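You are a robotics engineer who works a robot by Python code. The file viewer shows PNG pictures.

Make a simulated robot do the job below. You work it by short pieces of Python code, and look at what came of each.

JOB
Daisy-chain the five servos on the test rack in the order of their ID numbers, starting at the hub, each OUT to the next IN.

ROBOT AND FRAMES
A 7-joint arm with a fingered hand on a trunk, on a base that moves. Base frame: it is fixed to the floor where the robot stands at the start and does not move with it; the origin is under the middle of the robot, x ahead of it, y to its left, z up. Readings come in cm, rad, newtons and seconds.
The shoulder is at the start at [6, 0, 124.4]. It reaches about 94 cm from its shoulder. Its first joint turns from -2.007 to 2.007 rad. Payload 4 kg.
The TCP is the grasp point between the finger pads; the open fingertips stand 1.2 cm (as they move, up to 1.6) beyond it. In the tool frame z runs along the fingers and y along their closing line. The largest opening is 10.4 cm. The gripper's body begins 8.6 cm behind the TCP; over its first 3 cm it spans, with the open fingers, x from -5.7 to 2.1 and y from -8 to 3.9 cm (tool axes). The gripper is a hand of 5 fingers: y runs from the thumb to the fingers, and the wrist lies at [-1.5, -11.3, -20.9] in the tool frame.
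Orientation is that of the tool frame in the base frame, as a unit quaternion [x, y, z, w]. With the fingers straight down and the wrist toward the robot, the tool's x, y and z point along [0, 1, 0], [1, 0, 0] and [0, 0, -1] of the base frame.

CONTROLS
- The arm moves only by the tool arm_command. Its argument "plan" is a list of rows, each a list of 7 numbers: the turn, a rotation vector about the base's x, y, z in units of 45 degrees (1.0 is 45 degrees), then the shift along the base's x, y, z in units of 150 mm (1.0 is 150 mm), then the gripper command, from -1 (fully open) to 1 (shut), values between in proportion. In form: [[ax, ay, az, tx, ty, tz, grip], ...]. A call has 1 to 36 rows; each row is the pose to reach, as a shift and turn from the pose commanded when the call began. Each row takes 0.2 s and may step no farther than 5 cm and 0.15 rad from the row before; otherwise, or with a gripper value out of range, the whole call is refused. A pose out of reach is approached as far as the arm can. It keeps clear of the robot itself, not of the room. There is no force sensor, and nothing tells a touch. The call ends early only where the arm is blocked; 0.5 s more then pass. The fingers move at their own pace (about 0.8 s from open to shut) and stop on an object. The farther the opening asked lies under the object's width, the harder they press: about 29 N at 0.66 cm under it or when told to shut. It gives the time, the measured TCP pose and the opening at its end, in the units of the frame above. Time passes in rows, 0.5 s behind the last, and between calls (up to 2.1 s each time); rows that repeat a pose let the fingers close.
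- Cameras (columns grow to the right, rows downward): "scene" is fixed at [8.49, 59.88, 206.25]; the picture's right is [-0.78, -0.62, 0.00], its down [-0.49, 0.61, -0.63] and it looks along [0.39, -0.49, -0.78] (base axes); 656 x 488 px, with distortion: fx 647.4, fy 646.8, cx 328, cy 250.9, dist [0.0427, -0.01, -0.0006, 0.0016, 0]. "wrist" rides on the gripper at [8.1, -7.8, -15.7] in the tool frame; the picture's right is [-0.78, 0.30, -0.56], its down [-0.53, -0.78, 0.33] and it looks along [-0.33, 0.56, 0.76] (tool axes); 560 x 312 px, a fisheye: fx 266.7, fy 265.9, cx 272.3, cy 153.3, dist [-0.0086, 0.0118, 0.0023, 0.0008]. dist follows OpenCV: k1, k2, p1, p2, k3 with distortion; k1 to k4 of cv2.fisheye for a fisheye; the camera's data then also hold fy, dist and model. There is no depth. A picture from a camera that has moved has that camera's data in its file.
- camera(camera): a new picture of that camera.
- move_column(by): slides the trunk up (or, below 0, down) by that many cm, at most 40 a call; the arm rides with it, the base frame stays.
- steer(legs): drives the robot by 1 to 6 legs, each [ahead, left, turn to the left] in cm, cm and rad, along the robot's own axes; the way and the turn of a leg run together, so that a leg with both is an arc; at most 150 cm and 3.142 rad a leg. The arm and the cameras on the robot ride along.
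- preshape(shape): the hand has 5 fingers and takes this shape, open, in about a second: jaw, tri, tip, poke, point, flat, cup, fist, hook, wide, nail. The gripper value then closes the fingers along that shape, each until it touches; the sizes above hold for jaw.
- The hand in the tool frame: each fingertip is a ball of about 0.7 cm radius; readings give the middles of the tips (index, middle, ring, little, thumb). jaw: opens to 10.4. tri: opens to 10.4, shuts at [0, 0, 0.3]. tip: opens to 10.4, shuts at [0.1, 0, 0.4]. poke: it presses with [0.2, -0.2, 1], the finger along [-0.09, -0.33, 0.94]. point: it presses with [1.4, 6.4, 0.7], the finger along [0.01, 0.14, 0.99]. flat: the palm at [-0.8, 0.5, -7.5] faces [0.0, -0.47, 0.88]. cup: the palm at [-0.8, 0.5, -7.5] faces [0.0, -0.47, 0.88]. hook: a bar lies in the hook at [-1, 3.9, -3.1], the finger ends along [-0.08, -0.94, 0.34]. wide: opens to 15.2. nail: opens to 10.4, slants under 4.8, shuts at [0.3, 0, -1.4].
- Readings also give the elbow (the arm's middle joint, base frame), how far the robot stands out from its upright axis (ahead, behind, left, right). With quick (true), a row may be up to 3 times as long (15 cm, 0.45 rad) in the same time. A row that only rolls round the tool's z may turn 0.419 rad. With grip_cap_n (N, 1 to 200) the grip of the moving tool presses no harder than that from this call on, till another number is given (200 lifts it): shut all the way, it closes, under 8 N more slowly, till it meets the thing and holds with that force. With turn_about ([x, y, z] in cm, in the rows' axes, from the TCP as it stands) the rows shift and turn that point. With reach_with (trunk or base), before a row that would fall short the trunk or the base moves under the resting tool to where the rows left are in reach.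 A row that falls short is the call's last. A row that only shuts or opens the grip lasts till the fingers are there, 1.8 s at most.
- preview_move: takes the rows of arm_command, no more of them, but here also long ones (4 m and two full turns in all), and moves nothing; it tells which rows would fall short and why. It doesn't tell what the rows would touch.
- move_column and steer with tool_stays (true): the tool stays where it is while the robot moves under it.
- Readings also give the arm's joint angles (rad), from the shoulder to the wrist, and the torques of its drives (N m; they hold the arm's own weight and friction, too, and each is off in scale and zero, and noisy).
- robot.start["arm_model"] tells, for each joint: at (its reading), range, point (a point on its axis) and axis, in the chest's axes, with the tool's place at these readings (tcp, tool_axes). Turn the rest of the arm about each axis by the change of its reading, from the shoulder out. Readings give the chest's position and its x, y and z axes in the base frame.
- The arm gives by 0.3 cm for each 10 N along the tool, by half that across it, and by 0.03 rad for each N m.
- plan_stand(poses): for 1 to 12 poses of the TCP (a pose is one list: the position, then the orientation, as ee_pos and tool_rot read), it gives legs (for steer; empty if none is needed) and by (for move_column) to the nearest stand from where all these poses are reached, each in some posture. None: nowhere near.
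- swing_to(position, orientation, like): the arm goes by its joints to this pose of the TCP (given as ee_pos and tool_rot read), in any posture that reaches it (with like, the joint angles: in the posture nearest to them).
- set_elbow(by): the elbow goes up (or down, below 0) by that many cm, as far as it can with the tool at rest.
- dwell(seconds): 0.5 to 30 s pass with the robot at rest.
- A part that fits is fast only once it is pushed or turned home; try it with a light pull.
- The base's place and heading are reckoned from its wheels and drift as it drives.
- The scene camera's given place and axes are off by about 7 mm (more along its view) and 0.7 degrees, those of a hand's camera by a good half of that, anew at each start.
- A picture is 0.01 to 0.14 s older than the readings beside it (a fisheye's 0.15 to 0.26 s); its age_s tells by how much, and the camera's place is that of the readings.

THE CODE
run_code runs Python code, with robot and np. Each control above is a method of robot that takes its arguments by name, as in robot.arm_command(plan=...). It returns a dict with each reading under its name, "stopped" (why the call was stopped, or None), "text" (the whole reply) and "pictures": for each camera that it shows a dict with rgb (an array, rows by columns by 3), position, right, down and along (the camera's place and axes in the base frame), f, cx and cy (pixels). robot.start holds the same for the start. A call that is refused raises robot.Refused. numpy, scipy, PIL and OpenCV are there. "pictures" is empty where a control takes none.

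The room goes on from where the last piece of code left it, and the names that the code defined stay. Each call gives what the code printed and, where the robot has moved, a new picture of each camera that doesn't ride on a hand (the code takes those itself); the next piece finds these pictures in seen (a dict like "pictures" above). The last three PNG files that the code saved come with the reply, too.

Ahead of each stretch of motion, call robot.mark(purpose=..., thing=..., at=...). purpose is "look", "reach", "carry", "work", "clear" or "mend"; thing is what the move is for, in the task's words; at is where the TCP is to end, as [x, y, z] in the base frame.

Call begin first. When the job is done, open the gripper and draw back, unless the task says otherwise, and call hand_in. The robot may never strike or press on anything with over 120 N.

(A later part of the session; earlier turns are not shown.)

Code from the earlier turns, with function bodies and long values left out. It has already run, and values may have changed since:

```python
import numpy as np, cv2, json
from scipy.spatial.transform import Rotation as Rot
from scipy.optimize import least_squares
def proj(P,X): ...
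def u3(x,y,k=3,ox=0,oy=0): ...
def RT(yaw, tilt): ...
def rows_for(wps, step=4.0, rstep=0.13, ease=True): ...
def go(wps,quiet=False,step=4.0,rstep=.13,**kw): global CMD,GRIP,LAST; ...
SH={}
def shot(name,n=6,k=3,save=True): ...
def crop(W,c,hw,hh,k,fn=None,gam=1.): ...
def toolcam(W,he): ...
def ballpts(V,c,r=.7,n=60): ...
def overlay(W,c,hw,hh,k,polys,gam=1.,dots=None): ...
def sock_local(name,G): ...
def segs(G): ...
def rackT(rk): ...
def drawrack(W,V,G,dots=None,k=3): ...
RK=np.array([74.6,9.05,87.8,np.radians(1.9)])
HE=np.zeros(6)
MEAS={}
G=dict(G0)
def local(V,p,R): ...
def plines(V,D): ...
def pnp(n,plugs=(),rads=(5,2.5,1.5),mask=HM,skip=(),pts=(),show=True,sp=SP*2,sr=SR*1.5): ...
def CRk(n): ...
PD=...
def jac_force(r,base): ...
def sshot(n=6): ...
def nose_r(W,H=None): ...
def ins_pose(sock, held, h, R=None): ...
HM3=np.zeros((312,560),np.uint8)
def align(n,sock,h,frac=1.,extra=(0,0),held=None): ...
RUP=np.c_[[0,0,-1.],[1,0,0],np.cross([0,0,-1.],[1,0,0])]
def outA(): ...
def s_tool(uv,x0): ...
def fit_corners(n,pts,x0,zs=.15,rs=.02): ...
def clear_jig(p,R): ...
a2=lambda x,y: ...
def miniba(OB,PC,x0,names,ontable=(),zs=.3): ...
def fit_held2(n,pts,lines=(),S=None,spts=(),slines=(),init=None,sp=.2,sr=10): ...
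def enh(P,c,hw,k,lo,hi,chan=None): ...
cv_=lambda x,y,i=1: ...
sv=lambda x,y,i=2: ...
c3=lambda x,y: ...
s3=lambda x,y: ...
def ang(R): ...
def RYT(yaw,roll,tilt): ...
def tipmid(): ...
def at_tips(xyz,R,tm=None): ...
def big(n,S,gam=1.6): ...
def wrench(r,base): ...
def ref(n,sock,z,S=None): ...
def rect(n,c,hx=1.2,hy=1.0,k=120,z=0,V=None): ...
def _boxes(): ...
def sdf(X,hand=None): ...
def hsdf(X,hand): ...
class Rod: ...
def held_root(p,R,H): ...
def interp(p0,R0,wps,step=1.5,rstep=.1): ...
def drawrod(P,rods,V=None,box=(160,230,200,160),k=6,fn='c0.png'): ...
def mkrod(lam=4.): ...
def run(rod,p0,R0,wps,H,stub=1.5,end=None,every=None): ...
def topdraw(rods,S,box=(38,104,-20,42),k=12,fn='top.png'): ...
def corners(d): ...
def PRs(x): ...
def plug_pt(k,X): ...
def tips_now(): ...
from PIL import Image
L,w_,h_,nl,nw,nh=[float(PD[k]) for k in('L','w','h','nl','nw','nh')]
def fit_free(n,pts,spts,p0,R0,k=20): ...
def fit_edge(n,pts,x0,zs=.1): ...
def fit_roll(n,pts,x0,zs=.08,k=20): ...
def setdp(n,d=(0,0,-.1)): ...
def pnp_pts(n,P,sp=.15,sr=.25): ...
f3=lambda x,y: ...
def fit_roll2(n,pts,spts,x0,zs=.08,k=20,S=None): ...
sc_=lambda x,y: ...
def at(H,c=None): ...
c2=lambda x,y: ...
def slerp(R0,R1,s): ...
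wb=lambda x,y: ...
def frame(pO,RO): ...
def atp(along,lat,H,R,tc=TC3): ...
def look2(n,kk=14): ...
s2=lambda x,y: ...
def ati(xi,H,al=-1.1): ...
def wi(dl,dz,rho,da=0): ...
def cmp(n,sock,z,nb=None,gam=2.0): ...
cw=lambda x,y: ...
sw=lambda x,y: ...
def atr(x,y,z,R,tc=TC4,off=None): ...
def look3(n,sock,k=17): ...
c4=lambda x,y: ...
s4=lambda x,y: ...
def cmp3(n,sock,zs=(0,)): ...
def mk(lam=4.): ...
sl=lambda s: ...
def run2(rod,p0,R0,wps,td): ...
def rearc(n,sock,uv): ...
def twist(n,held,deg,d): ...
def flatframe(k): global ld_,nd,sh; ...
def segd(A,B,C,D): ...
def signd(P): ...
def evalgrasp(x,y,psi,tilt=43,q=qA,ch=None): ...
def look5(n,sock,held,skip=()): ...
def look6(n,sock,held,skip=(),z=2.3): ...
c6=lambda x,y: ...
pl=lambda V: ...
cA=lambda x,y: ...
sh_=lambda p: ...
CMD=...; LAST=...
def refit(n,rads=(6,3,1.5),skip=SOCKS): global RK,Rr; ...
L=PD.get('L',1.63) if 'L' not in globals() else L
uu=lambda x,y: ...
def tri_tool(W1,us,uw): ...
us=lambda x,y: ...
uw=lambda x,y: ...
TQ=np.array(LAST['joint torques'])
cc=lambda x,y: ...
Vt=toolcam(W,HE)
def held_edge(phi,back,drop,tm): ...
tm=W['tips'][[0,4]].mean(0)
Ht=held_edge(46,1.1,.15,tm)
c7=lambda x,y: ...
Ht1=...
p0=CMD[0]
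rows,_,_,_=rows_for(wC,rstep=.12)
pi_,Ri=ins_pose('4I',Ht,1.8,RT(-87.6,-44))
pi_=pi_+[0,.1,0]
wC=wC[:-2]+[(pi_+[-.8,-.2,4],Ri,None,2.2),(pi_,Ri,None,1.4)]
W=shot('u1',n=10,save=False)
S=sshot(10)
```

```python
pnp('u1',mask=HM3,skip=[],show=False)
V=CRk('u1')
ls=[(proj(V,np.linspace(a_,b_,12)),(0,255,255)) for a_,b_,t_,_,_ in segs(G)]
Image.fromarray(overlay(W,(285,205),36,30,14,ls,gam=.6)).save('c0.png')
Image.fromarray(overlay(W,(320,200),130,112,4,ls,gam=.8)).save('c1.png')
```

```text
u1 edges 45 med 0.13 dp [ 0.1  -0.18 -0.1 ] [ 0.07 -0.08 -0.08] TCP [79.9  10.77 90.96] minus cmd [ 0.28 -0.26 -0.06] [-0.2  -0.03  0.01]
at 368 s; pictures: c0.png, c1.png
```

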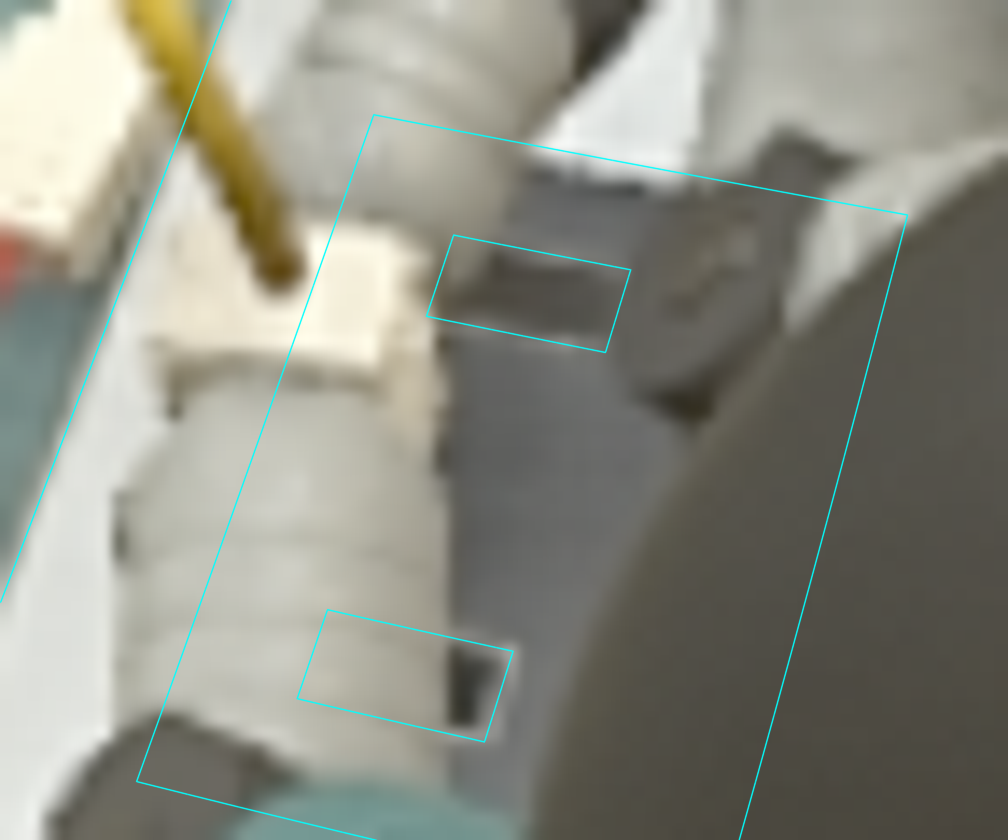

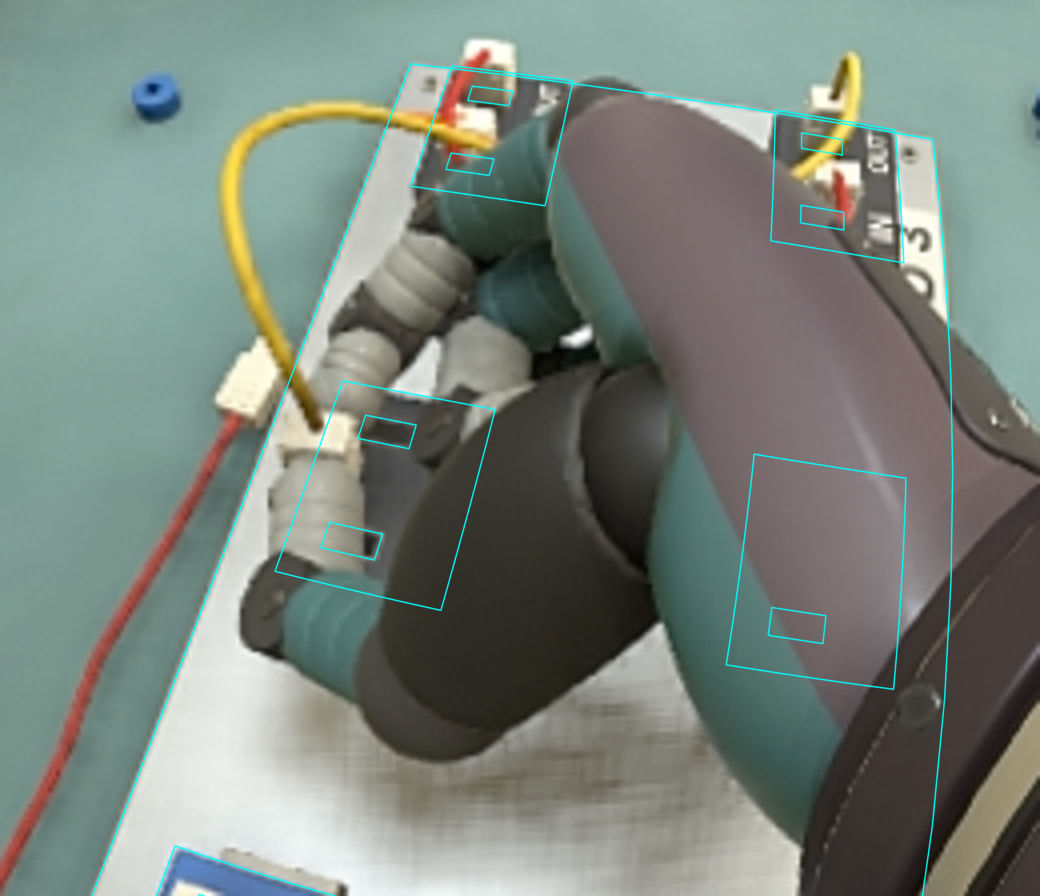

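```python
Vt=toolcam(W,HE)
tm=W['tips'][[0,4]].mean(0);Ht=held_edge(46,1.1,.15,tm)
a=np.array(crop(W,(270,199),14,14,28,gam=1.8));b=overlay(W,(270,199),14,14,28,plines(local(Vt,*Ht),PD)+[ballpts(Vt,W['tips'][i]) for i in(0,4)],gam=.9)
Image.fromarray(np.hstack([a,b])).save('c0.png')
print(np.round(W['rgb'][187:212,257:284].mean(2)).astype(int))
```

```text
[[ 97 105  89 126 198 207 126  69  46  57  68  96 118 130 133 139 133 128 128 126 134 135 131 125 119 112 102]
 [ 98  97  99 141 205 206 182 104  39  45  58  72  96 120 121 136 130 121 119 119 119 120 119 117 112 106 100]
 [107  66 109 170 210 203 207 121  38  34  51  52  74 105 104 110 112 112 106 106 108 111 110 109 105  99  94]
 [ 93  70 139 193 200 196 204 170 106  34  44  47  80 123 126 125 128 118  91  92  97 100 100  97  95  92  87]
 [ 64  87 158 191 177 192 199 195 145  35  36  46  82 140 197 192 192 185 167 158 124  99  86  83  87  86  82]
 [ 48 116 174 187 166 192 198 202 168  68  38  43  68 127 242 236 235 234 231 221 171 128  95  73  80  80  70]
 [ 57 149 190 192 176 191 196 201 188 137  50  37  42  85 236 231 227 229 233 235 211 170 121  66  74  72  55]
 [ 91 177 199 196 187 181 192 199 199 180  58  29  31  75 215 224 223 221 226 238 193 139  92  55  72  61  42]
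 [131 188 198 194 194 193 196 199 204 205 123  58  66 140 231 227 223 222 224 235 179 116  71  52  51  41  34]
 [175 197 198 197 202 200 205 205 204 212 185 150 160 207 239 227 221 220 224 231 188 139  92  47  38  33  32]
 [205 207 202 201 206 203 211 208 203 209 218 221 228 239 240 225 220 222 224 218 184 162 131  54  44  47  47]
 [212 212 201 195 199 203 203 204 203 205 215 217 225 235 238 226 223 225 227 191 158 166 162  70  63  71  74]
 [209 200 159 138 159 181 187 190 193 196 206 216 228 236 236 233 230 234 237 178 164 179 160  43  43  53  60]
 [206 198 169 141 122 119 124 116 108 114 129 142 150 156 170 183 196 211 218 153 140 148 135  59  46  50  54]
 [205 201 171 127  86  83  87  94  99 101 113 113 105  99 104 127 128 132 145 130 138 145 132  81  51  49  52]
 [201 205 179 127  72  79  94 113 124 121 127 119 106  95  91 108 102  94  97 118 145 150 134 101  55  49  51]
 [197 203 193 146  75 103 133 147 145 140 138 139 138 137 138 139 140 130 112 120 146 148 131 104  54  48  50]
 [197 198 191 143  64 123 145 154 155 153 151 152 150 149 149 149 146 140 134 139 144 142 122  71  45  46  51]
 [200 199 202 182 137 144 152 158 161 160 159 158 157 155 154 152 148 143 137 135 136 141 127  69  46  47  49]
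 [200 202 187 165 145 148 156 162 164 165 164 163 162 161 158 154 150 144 139 129 125 132 117  50  43  45  49]
 [203 190 163 143 142 148 159 165 167 167 166 166 165 164 160 155 151 147 140 129 120 122 103  38  40  45  48]
 [203 167 142 136 147 151 159 166 168 166 164 166 168 168 160 156 151 147 142 131 126 118  95  45  41  46  49]
 [185 148 134 138 149 152 157 164 168 164 167 169 175 177 162 156 152 148 143 133 126 121 106  76  49  47  50]
 [115 115 130 143 149 154 158 162 165 165 168 171 175 175 162 156 152 146 138 131 126 121 109  84  49  48  51]
 [114 124 137 146 149 155 158 162 164 167 172 176 176 171 164 159 152 143 135 129 124 119 113 100  52  46  50]]
at 368 s; pictures: c0.png
```

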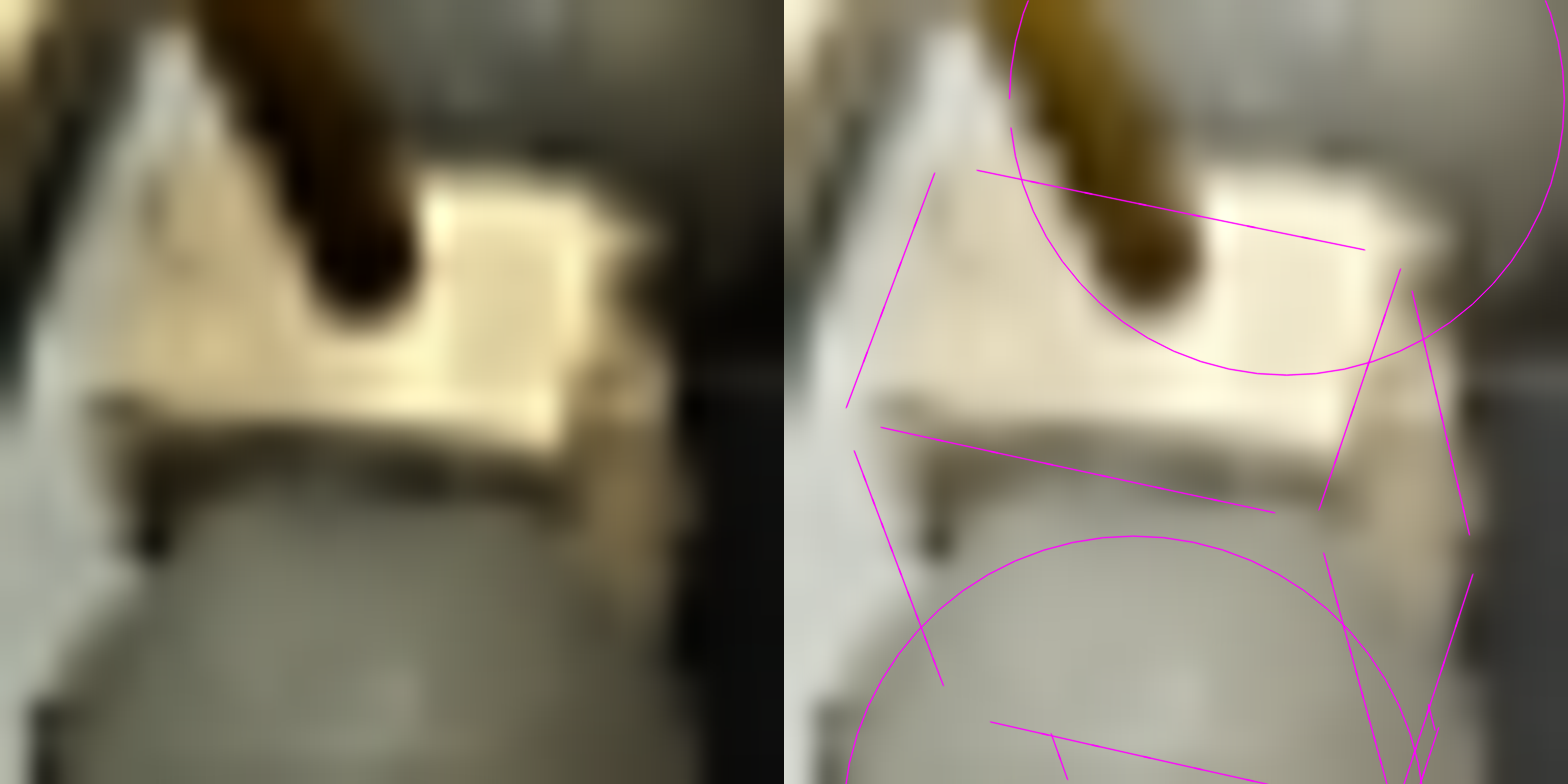

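```python
def fit_edge(n,pts,lines,init,tips,sa=2.5,sc=.05):
    W=SH[n];Vt=toolcam(W,HE);p0,R0=init;Rr,_=rackT(RK);tl=tips[0]-tips[1];tl/=np.linalg.norm(tl);tm=tips.mean(0)
    def PR(x): return p0+x[:3],R0@Rot.from_rotvec(x[3:]).as_matrix()
    def ld(V,A,B,uv):
        a,b=proj(V,np.array([A,B],float));d=(b-a)/np.linalg.norm(b-a);return [d[0]*(uv[1]-a[1])-d[1]*(uv[0]-a[0])]
    def res(x):
        p,R=PR(x);V=local(Vt,p,R);tp=(tm-p)@R
        r=[[(tp[0]+1.1)/.3,(tp[1]-.1)/.3,tp[2]/sc],(tl@R)[:2]/np.radians(sa),[x[5]/.2]]
        for X,uv,sg in pts: r.append((proj(V,np.array(X,float))[0]-uv)/sg)
        for A,B,uv,sg in lines: r.append(np.array(ld(V,A,B,uv))/sg)
        return np.concatenate(r)
    s=least_squares(res,np.zeros(6));p,R=PR(s.x);print('res',s.fun.round(1));W['held']=(p,R)
    tip,Rp=nose_r(W);print('tips in plug',((tips-p)@R).ravel(),'\nnose',tip,'axis',Rp[:,0],'width',Rp[:,1])
    C=np.linalg.inv(s.jac.T@s.jac);from scipy.optimize import approx_fprime
    J=approx_fprime(s.x,lambda x:nose_r(W,PR(x))[0],1e-5);print('nose sd',np.sqrt(np.diag(J@C@J.T)),'rot sd',np.degrees(np.sqrt(np.diag(C))[3:]))
    Image.fromarray(np.hstack([np.array(crop(W,(270,199),14,14,28,gam=1.8)),overlay(W,(270,199),14,14,28,plines(local(Vt,p,R),PD),gam=1.)])).save('c1.png');return p,R
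c8=lambda x,y:u3(x,y,28,256,185)
tipsY=(SH['t5']['tips'][[0,4]]+SH['u1']['tips'][[0,4]])/2+[[0,0,0],[0,.05,0]]
Hu=fit_edge('u1',[((-L,w_,h_),c8(556,462),.4),((-L,w_,-h_),c8(628,200),.5),((-L,-w_,-h_),c8(165,145),.7),((-L,-w_,h_),c8(85,400),.5),((0,w_,-h_),c8(700,500),.8)],[((-L,-w_,h_),(0,-w_,h_),c8(138,545),.7),((-L,w_,-h_),(0,w_,-h_),c8(670,380),.4)],Ht,tipsY)
print(nose_r(W,Hu)[0]-sock_local('4I',G))
```

```text
res [ 0.3 -0.   0.5 -0.6 -0.3  0.   0.6  0.5 -0.  -0.2 -0.8 -0.4 -0.6  0.1  0.2  0.1 -0.2  0.3]
tips in plug [-1.03  0.08 -0.92 -0.98  0.11  0.97] 
nose [4.7  1.09 1.81] axis [-0.   -0.02 -1.  ] width [-1.   -0.08  0.  ]
nose sd [0.06 0.07 0.1 ] rot sd [1.27 1.49 1.54]
[ 0.2  -0.21  1.81]
at 368 s; pictures: c1.png
```

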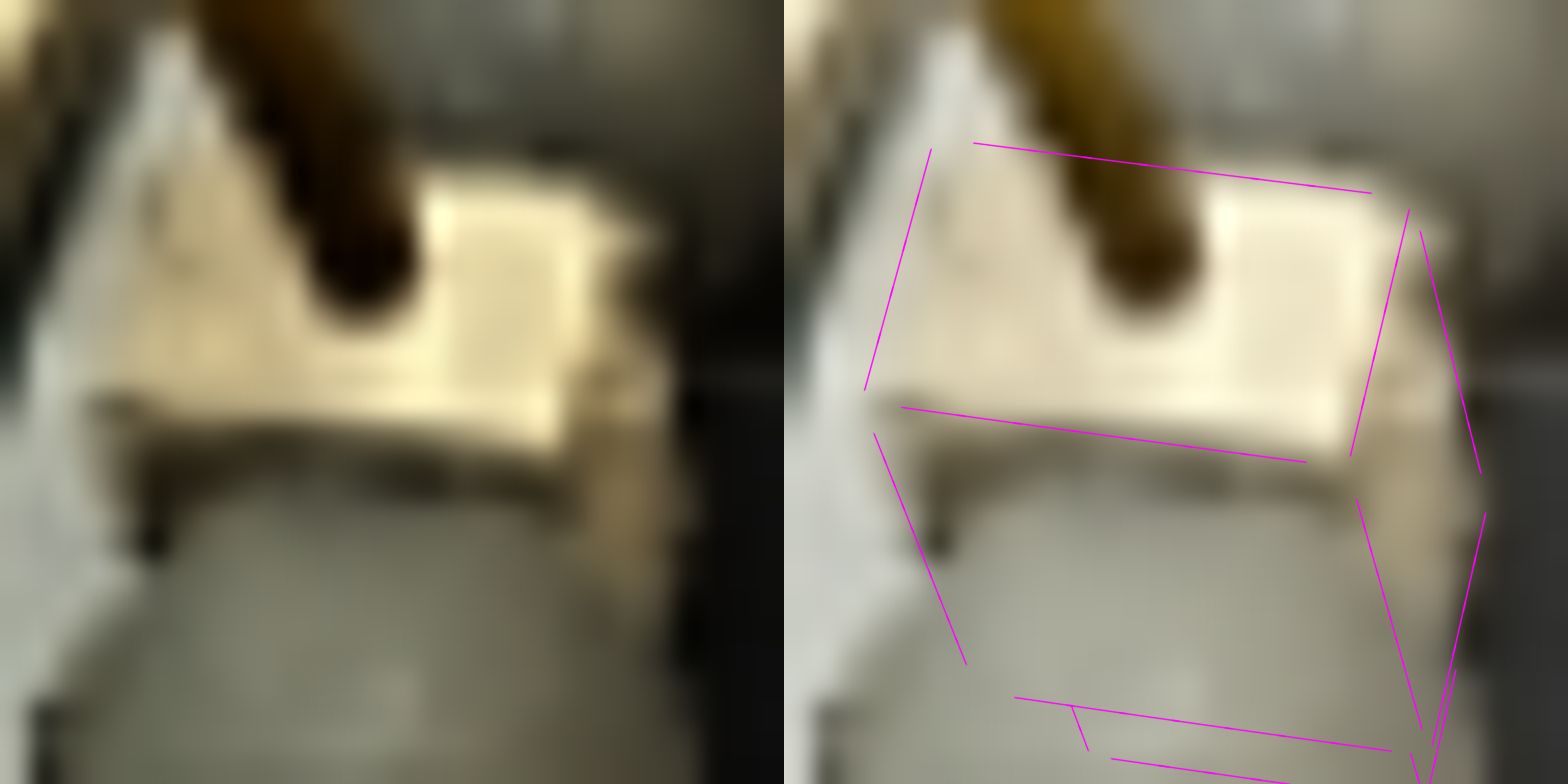

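```python
p,R=align('u1','4I',.3,.9)
robot.mark(purpose='work',thing='yellow lead plug into ID 4 IN',at=[float(x) for x in p-[0,0,1.0]])
go([(p+[0,0,.6],R,None,.5),(p,R,None,.3)],grip_cap_n=9)
TQ=np.array(LAST['joint torques'])
def look7(n,sock,held,z=None,skip=()):
    W=shot(n,n=10,save=False);pnp(n,mask=HM3,skip=list(skip),show=False)
    tip,Rp=nose_r(W,held);print('nose rel socket',tip-sock_local(sock,G),'axis',Rp[:,0],'width',Rp[:,1])
    V=CRk(n);ls=[(proj(V,np.linspace(a_,b_,12)),(0,255,255)) for a_,b_,t_,_,_ in segs(G)]
    pl=plines(local(toolcam(W,HE),*held),PD) if z is None else plines(local(V,sock_local(sock,G)+[0,0,z],RUP),PD)
    Image.fromarray(np.hstack([np.array(crop(W,(270,199),14,14,28,gam=1.8)),overlay(W,(270,199),14,14,28,pl,gam=1.)])).save('c0.png')
    Image.fromarray(overlay(W,(305,195),110,110,4,ls,gam=.7)).save('c1.png');return W
W=look7('u2','4I',Hu,skip=['4I'])
```

```text
turn [ 0.92 -0.15 -4.21] nose shift [-0.21  0.2  -1.51]
t 369.0 n 4 pos [79.5  10.87 89.55] err [ 0.11 -0.3   0.05] roterr [-0.33  0.13  0.06] w 0.28 q [-0.04  1.17  0.62  1.62  1.31 -1.35  0.4 ] tips [0.4, 0.52, -1.46] [0.19, -1.37, -1.5] chest [17.45, 0.78, 116.93]
u2 edges 83 med 0.14 dp [ 0.11 -0.08  0.05] [ 0.12 -0.01 -0.26] TCP [79.61 10.79 89.6 ] minus cmd [ 0.22 -0.38  0.1 ] [-0.21  0.12 -0.19]
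nose rel socket [-0.07 -0.12  0.46] axis [-0. -0. -1.] width [-1. -0.  0.]
at 369 s; pictures: scene, c0.png, c1.png
```

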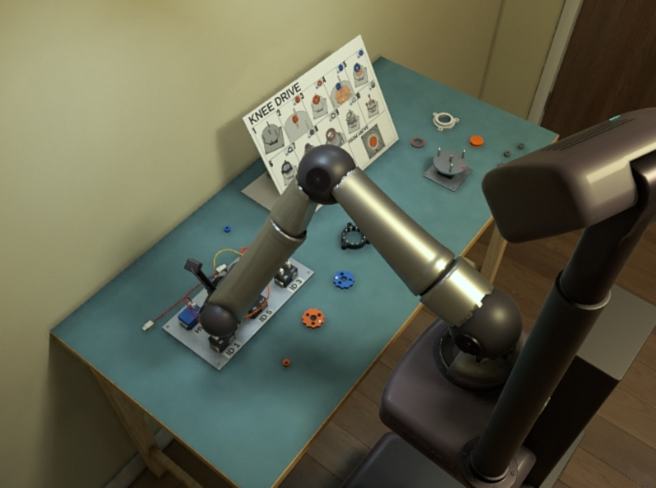

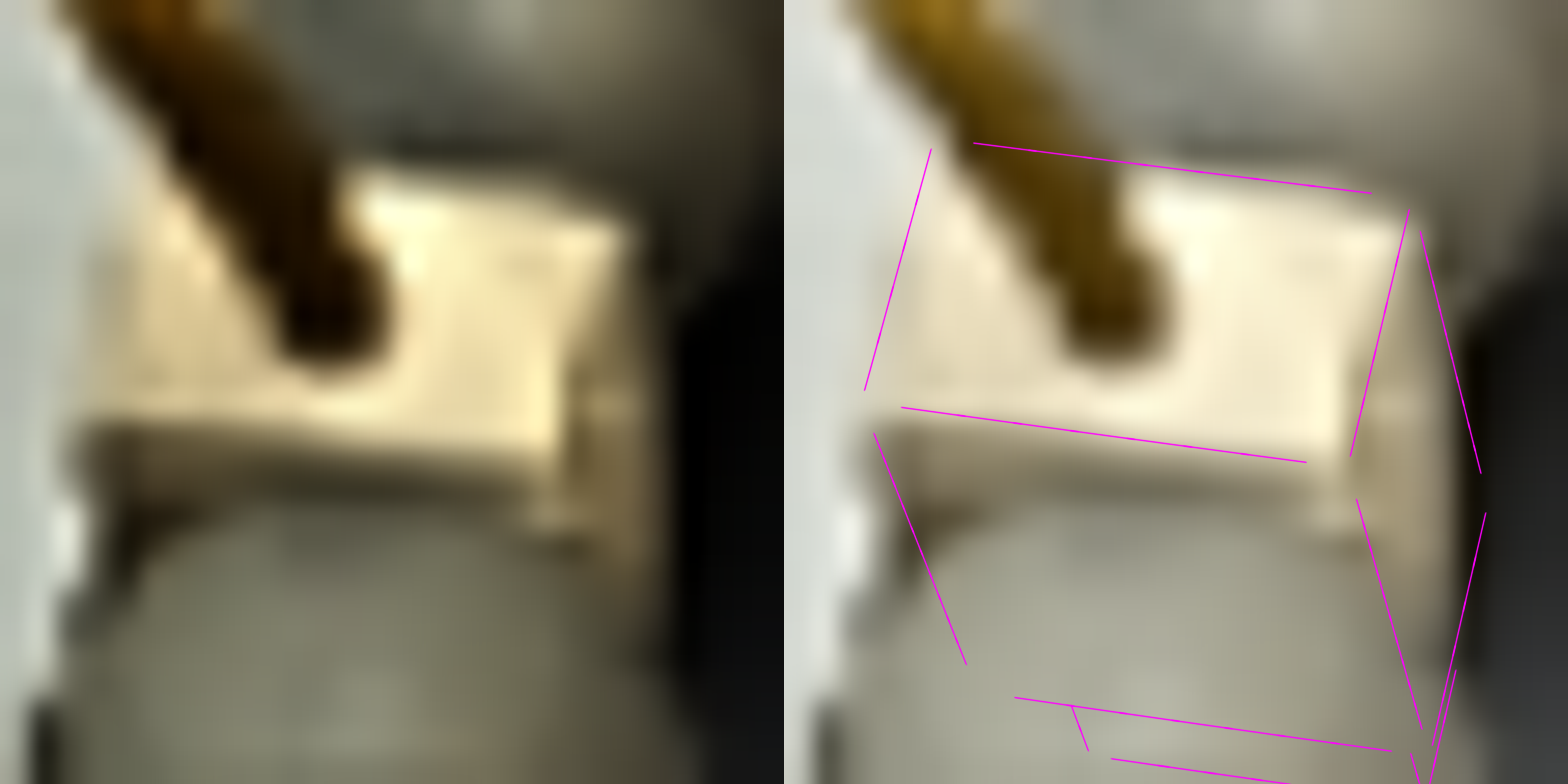

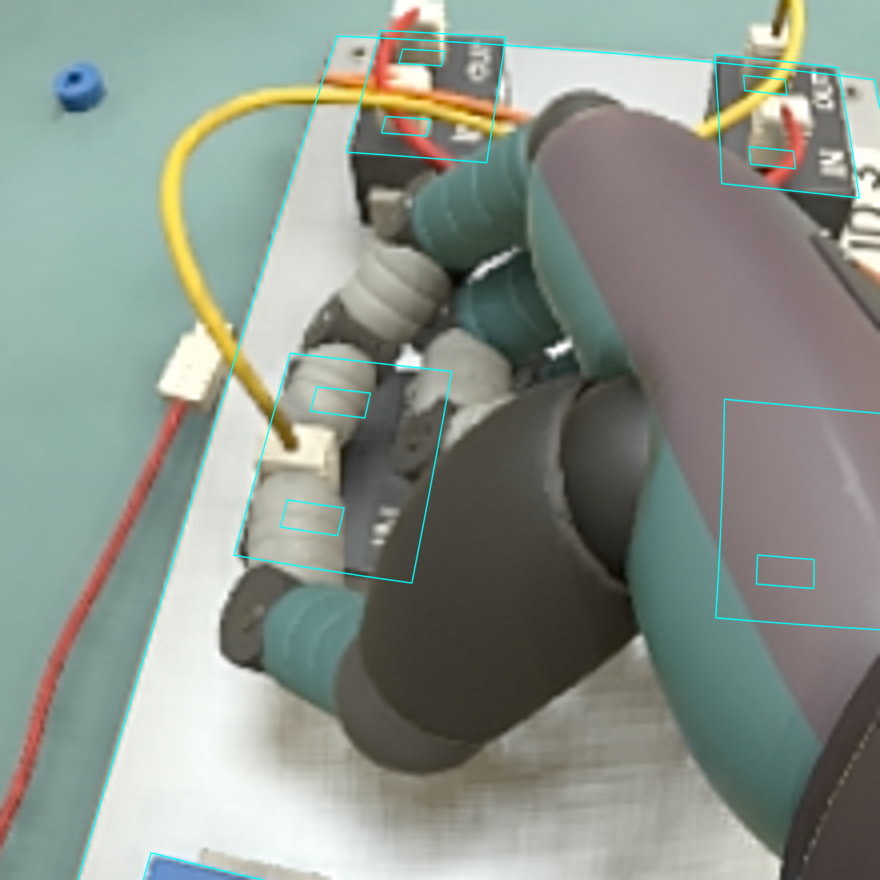

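```python
tipsY2=(tipsY+SH['u2']['tips'][[0,4]]+[[0,0,0],[0,.05,0]])/2
Hu2=fit_edge('u2',[((-L,w_,h_),c8(550,465),.4),((-L,w_,-h_),c8(625,218),.4),((-L,-w_,-h_),c8(140,155),.9),((-L,-w_,h_),c8(62,418),.5),((0,w_,-h_),c8(678,510),1.)],[((-L,-w_,h_),(0,-w_,h_),c8(105,545),.7),((-L,w_,-h_),(0,w_,-h_),c8(662,380),.4)],Hu,tipsY2)
print(nose_r(W,Hu2)[0]-sock_local('4I',G))
V=CRk('u2');m=MEAS['u2']
Image.fromarray(drawrack(W,V,G,m[1])).save('c0.png')
```

```text
res [ 0.4  0.1  0.2 -0.8 -0.2 -0.   0.4  1.3 -0.7 -0.9 -0.1 -0.2  0.3 -0.3  0.4  0.   0.6 -0.3]
tips in plug [-1.    0.11 -0.93 -0.93  0.13  0.94] 
nose [4.46 1.23 0.49] axis [ 0. -0. -1.] width [-1.   -0.01 -0.  ]
nose sd [0.06 0.07 0.1 ] rot sd [1.28 1.66 1.65]
[-0.04 -0.07  0.49]
at 369 s; pictures: c1.png, c0.png
```

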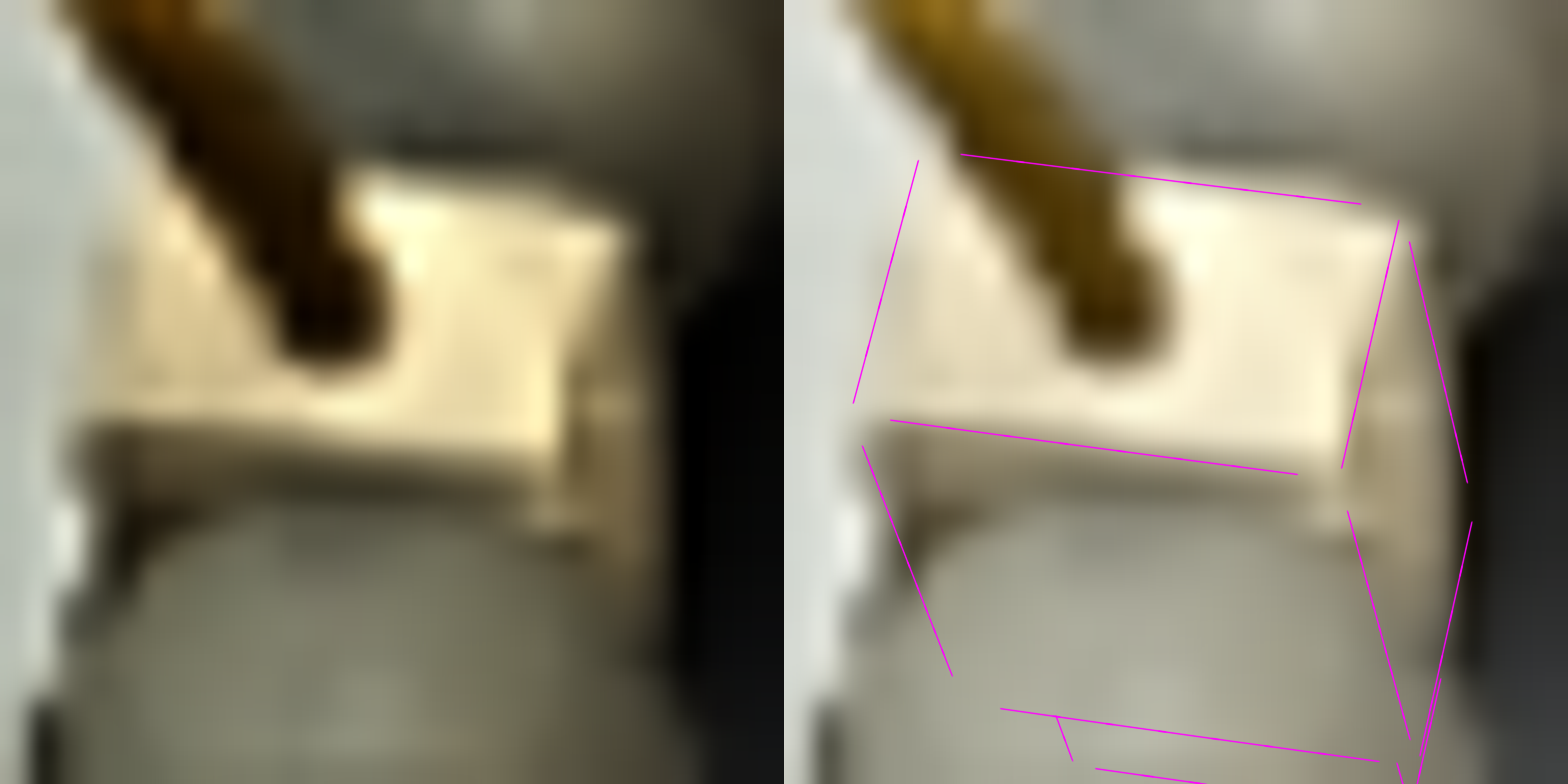

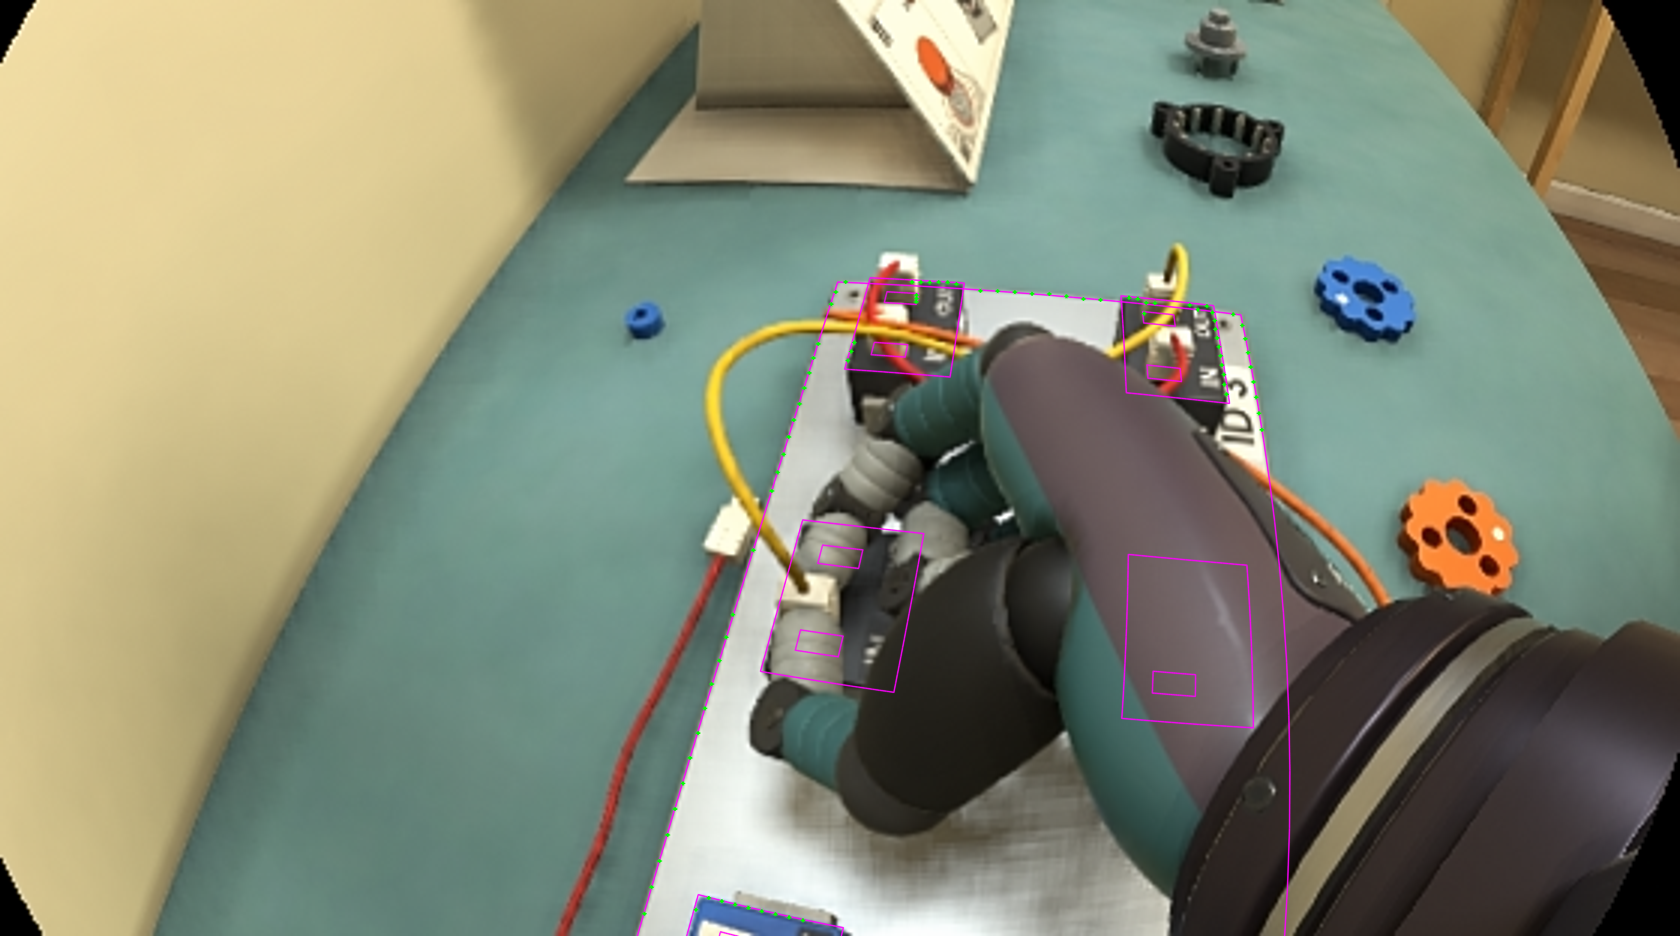

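```python
p0=CMD[0].copy()
go([(p0+[.05,.13,-.3],None,None,.2),(p0+[.08,.13,-.85],None,None,.15)],grip_cap_n=10)
print('F',jac_force(LAST,TQ))
W=look7('u3','4I',Hu2,z=.5,skip=['4I'])
```

```text
t 370.7 n 6 pos [79.53 11.06 88.92] err [ 0.06 -0.24  0.27] roterr [-0.35  0.02 -0.19] w 0.37 q [-0.04  1.19  0.61  1.61  1.3  -1.35  0.4 ] tips [0.4, 0.6, -1.43] [0.26, -1.34, -1.48] chest [17.28, 0.63, 116.95]
F [-2.28 -1.39  8.15]
u3 edges 84 med 0.12 dp [ 0.15 -0.17 -0.01] [ 0.08 -0.11 -0.09] TCP [79.68 10.89 88.91] minus cmd [ 0.21 -0.41  0.25] [-0.27 -0.09 -0.28]
nose rel socket [ 0.04  0.02 -0.21] axis [ 0.01 -0.   -1.  ] width [-1.   -0.01 -0.01]
at 371 s; pictures: scene, c0.png, c1.png
```

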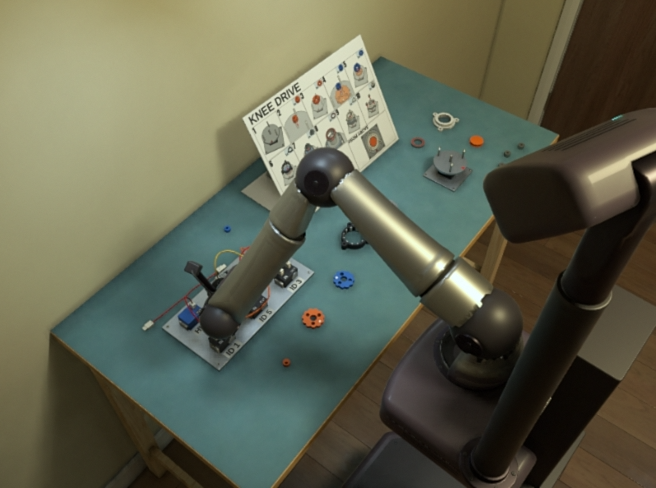

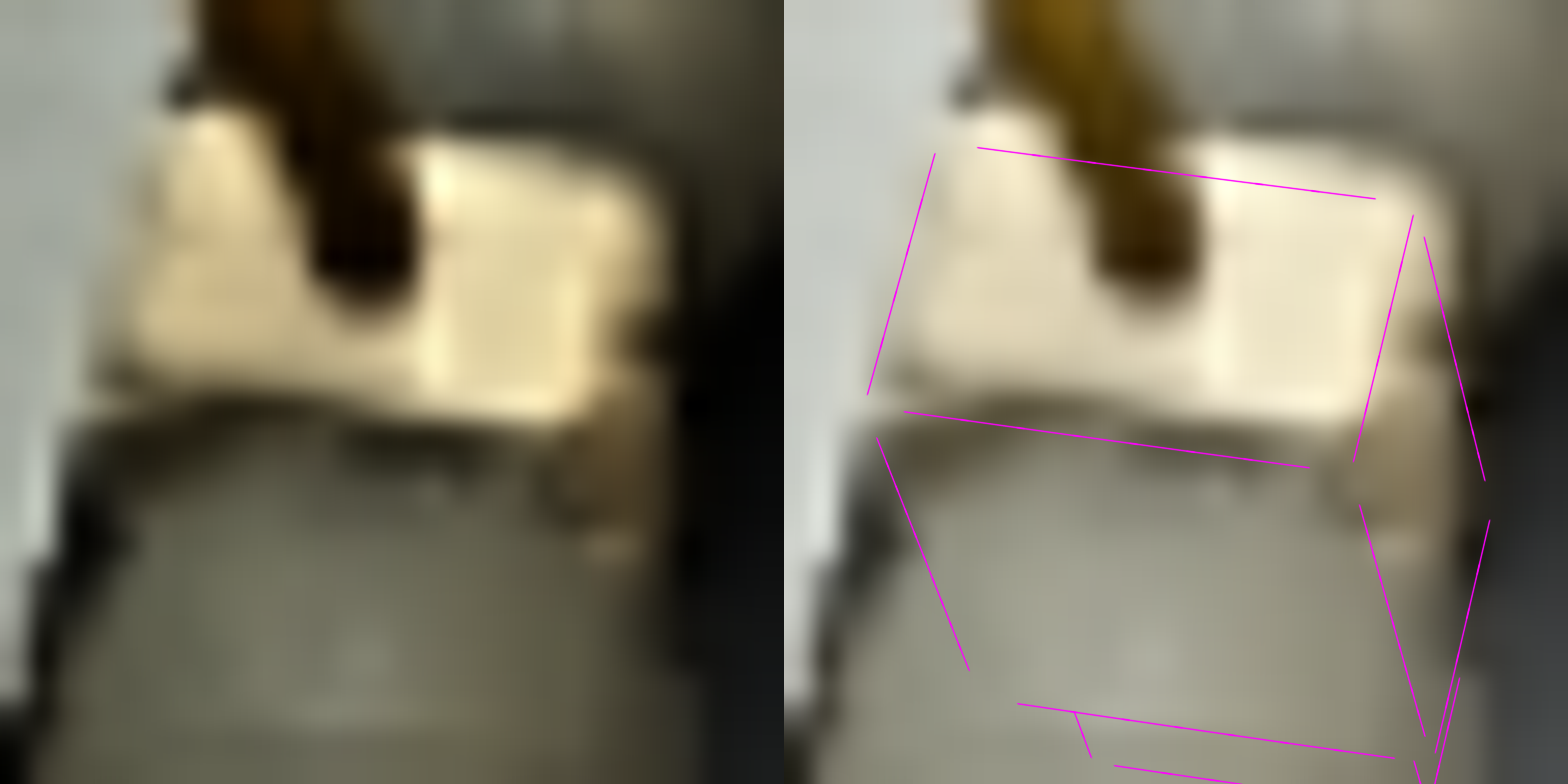

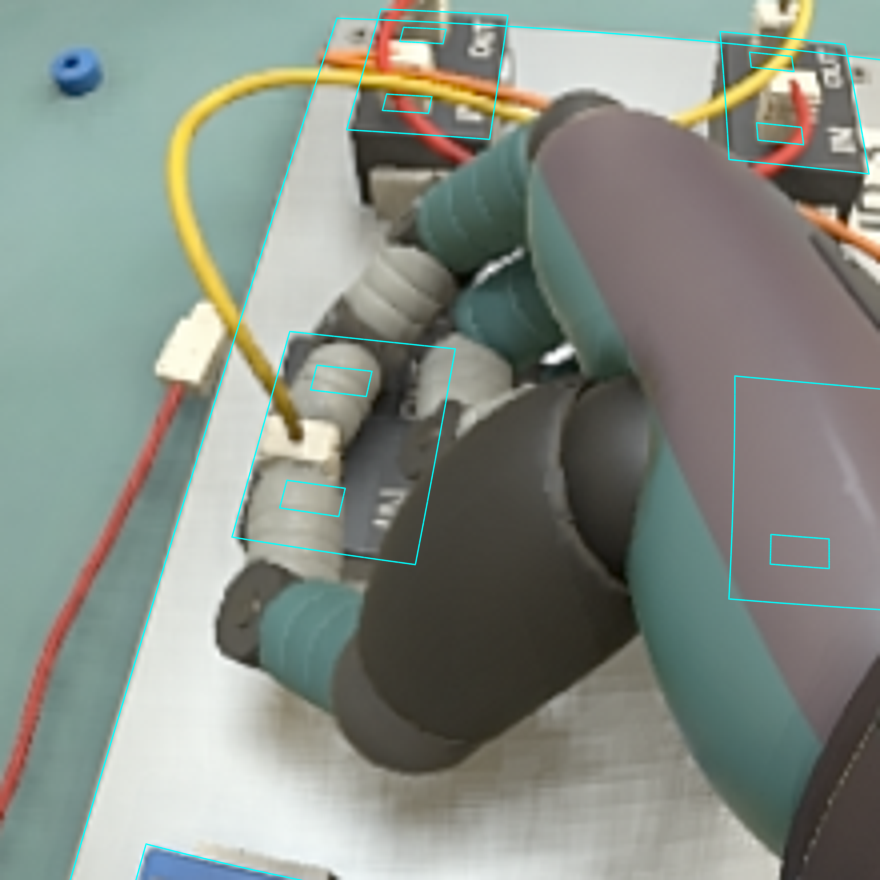

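```python
print(np.round(W['rgb'][187:208,257:284].mean(2)).astype(int))
Hu3=fit_edge('u3',[((-L,w_,h_),c8(575,428),.5),((-L,w_,-h_),c8(640,165),.5),((-L,-w_,-h_),c8(165,105),.6),((-L,-w_,h_),c8(90,375),.6),((0,w_,-h_),c8(675,440),1.2)],[((-L,w_,-h_),(0,w_,-h_),c8(668,380),.5)],Hu2,W['tips'][[0,4]]+[[0,0,0],[0,.05,0]])
print(nose_r(W,Hu3)[0]-sock_local('4I',G))
for n in('u1','u2','u3'): print(n,SH[n]['tips'].ravel())
```

```text
[[198 200 203 206 198 147  88  55  46  52  54  72 101 127 130 132 130 128 128 123 124 129 130 123 116 110 102]
 [195 198 201 203 189 109 124  99  61  43  51  50  76 114 123 126 121 116 116 113 112 117 120 116 110 105 100]
 [197 198 200 203 207 206 228 198 128  46  47  44  63  99 132 105  97  98  99  96  98 105 111 109 106  99  94]
 [199 200 200 200 200 212 226 222 167  48  39  44  92 167 226 214 198 184 171 141 125 108  93  96  97  95  91]
 [201 201 200 193 187 214 220 226 194  99  47  41  70 134 243 239 233 222 210 195 187 153 108  84  89  88  81]
 [200 200 201 193 183 207 213 219 206 151  57  37  41  86 227 233 232 228 225 224 227 194 134  74  82  84  67]
 [197 199 200 196 191 196 205 211 203 171  59  34  34  70 198 221 225 223 222 222 223 201 150  66  76  77  53]
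 [199 199 195 192 195 209 208 208 207 193  64  30  29  72 213 225 224 221 221 226 211 188 144  59  69  52  30]
 [201 202 189 188 202 209 205 205 205 201 155 100  90 135 222 223 222 222 225 232 205 177 136  58  54  33  18]
 [201 203 185 183 206 209 208 208 205 200 194 166 166 196 235 224 220 222 225 230 189 138  88  43  32  22  19]
 [202 205 172 160 185 195 196 197 197 195 199 202 210 223 240 227 221 223 225 227 183 125  70  36  18  19  24]
 [204 205 156 123 140 158 156 159 167 175 184 191 197 208 236 227 224 226 229 227 191 155 111  43  21  22  27]
 [205 200 173 141 118 105  85  81  89  98 116 137 162 186 204 213 223 232 232 204 153 139 116  19  18  25  31]
 [207 161 113  83  77  78  79  93 106 109 114  94  84  89  90 103 124 145 153 124 126 126 103  40  29  31  36]
 [212 130  89  74  75  88 100 114 125 125 122 104  93  92  97  89 109 122 111 113 118 116  96  47  33  36  40]
 [215  97  73  88  99 114 124 133 138 135 130 127 125 127 136 119 128 127 102 113 111 110  96  48  35  37  42]
 [214  68  54 100 130 135 140 144 146 142 137 137 135 135 138 140 137 128 112  98 108 112  94  45  37  41  46]
 [198  63  46  92 138 141 144 149 152 151 149 149 148 146 145 145 142 137 131 126 142 131  89  27  38  46  51]
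 [120  50  75 124 142 144 150 154 155 157 156 155 153 151 149 147 144 138 134 129 128 114  83  36  44  51  55]
 [ 97  68  99 135 142 144 151 156 158 158 157 158 157 154 151 149 145 140 136 132 124 105  80  52  55  57  58]
 [ 74  89 118 138 142 143 149 156 159 159 158 162 163 157 153 149 145 141 137 135 124 104  80  59  60  61  62]]
res [ 1.  -0.1  0.6 -0.2  0.6 -0.2  0.4  0.8  0.   0.  -0.8 -0.3 -0.4 -0.4  0.3  0.7  0.3]
tips in plug [-0.8   0.09 -0.92 -0.78  0.04  0.98] 
nose [ 4.58  1.27 -0.04] axis [ 0.05 -0.01 -1.  ] width [-1.   -0.02 -0.05]
nose sd [0.07 0.07 0.11] rot sd [1.35 1.8  1.72]
[ 0.08 -0.03 -0.04]
u1 [ 0.42  0.61 -1.44 -0.87 -0.22 -5.46 -2.5  -0.63 -6.17 -3.6  -0.69 -6.67  0.19 -1.37 -1.5 ]
u2 [ 0.4   0.52 -1.46 -0.87 -0.22 -5.46 -2.5  -0.63 -6.17 -3.6  -0.68 -6.81  0.19 -1.37 -1.5 ]
u3 [ 0.4   0.6  -1.43 -0.79 -0.23 -5.81 -2.62 -0.43 -6.5  -3.72 -0.53 -6.91  0.26 -1.34 -1.48]
at 371 s; pictures: c1.png
```

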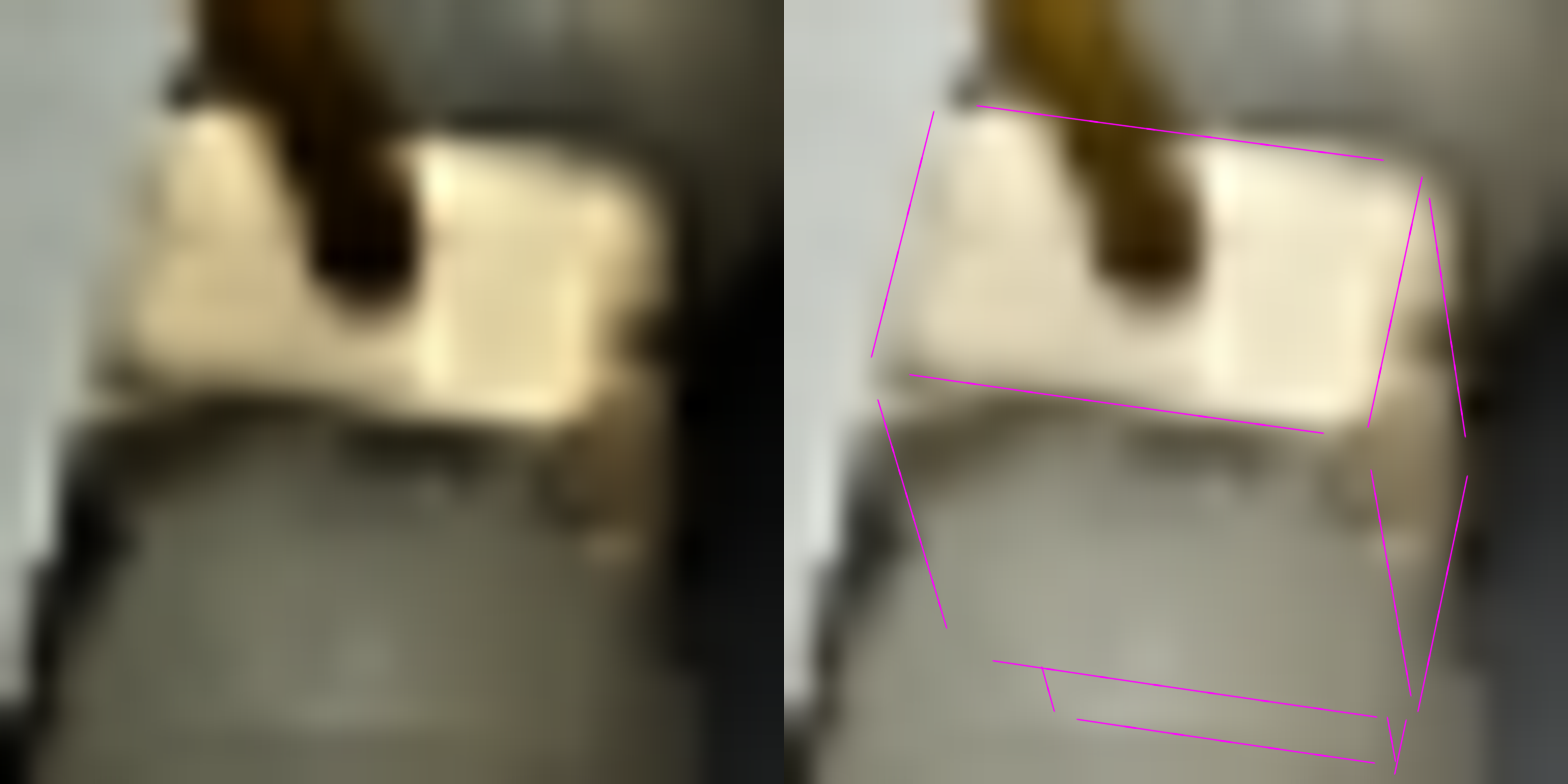

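```python
for n in('y1','y2','y3','y4','y5','y6','l5','l6','l7','l8'): print(n,SH[n]['tips'].ravel())
robot.mark(purpose='mend',thing='yellow lead plug on the rim of ID 4 IN',at=[float(x) for x in CMD[0]+[-.1,0,.5]])
go([(CMD[0]+[-.06,0,.52],None,None,.26)],grip_cap_n=12)
print('F',jac_force(LAST,TQ))
W=look7('u4','4I',Hu3,skip=['4I'])
```

```text
y1 [ 0.3   0.94 -1.32 -0.76 -0.3  -5.4  -2.52 -0.65 -6.06 -3.7  -0.62 -6.67  0.29 -1.36 -1.45]
y2 [ 0.43  0.95 -1.37 -0.76 -0.3  -5.4  -2.52 -0.65 -6.06 -3.7  -0.62 -6.67  0.26 -1.45 -1.45]
y3 [ 0.43  0.95 -1.37 -0.74 -0.24 -5.74 -2.52 -0.46 -6.47 -3.71 -0.61 -7.04  0.31 -1.36 -1.45]
y4 [ 0.43  0.95 -1.37 -0.74 -0.24 -5.74 -2.55 -0.36 -6.49 -3.64 -0.56 -6.97  0.35 -1.22 -1.6 ]
y5 [ 0.28  1.03 -1.44 -0.74 -0.24 -5.74 -2.55 -0.36 -6.49 -3.64 -0.56 -6.97  0.45 -1.36 -1.58]
y6 [ 1.23  0.72 -1.42 -0.74 -0.24 -5.74 -2.55 -0.36 -6.49 -3.64 -0.56 -6.97  0.46 -1.3  -1.59]
l5 [ 0.3   1.21 -1.46 -0.73 -0.41 -5.37 -2.6  -0.51 -6.1  -3.53 -0.65 -6.68  0.27 -1.25 -1.49]
l6 [ 0.3   1.21 -1.46 -0.73 -0.41 -5.37 -2.6  -0.51 -6.1  -3.53 -0.65 -6.68  0.27 -1.25 -1.49]
l7 [ 0.41  1.24 -1.36 -0.73 -0.31 -5.71 -2.51 -0.56 -6.4  -3.77 -0.59 -6.92  0.28 -1.07 -1.57]
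l8 [ 0.51  1.07 -1.41 -0.75 -0.32 -5.76 -2.47 -0.36 -6.54 -3.71 -0.54 -7.01  0.42 -1.12 -1.58]
t 371.9 n 3 pos [79.46 11.21 89.1 ] err [ 0.05 -0.09 -0.07] roterr [-0.4   0.02 -0.09] w 0.29 q [-0.04  1.18  0.62  1.61  1.3  -1.35  0.4 ] tips [0.45, 0.6, -1.44] [0.26, -1.34, -1.48] chest [17.36, 0.6, 116.88]
F [ 1.21  0.27 -1.84]
u4 edges 92 med 0.13 dp [ 0.15 -0.13  0.04] [ 0.07 -0.04 -0.13] TCP [79.61 11.08 89.14] minus cmd [ 0.2  -0.22 -0.04] [-0.33 -0.02 -0.21]
nose rel socket [0.01 0.16 0.2 ] axis [ 0.05 -0.01 -1.  ] width [-1.   -0.02 -0.05]
at 372 s; pictures: scene, c0.png, c1.png
```

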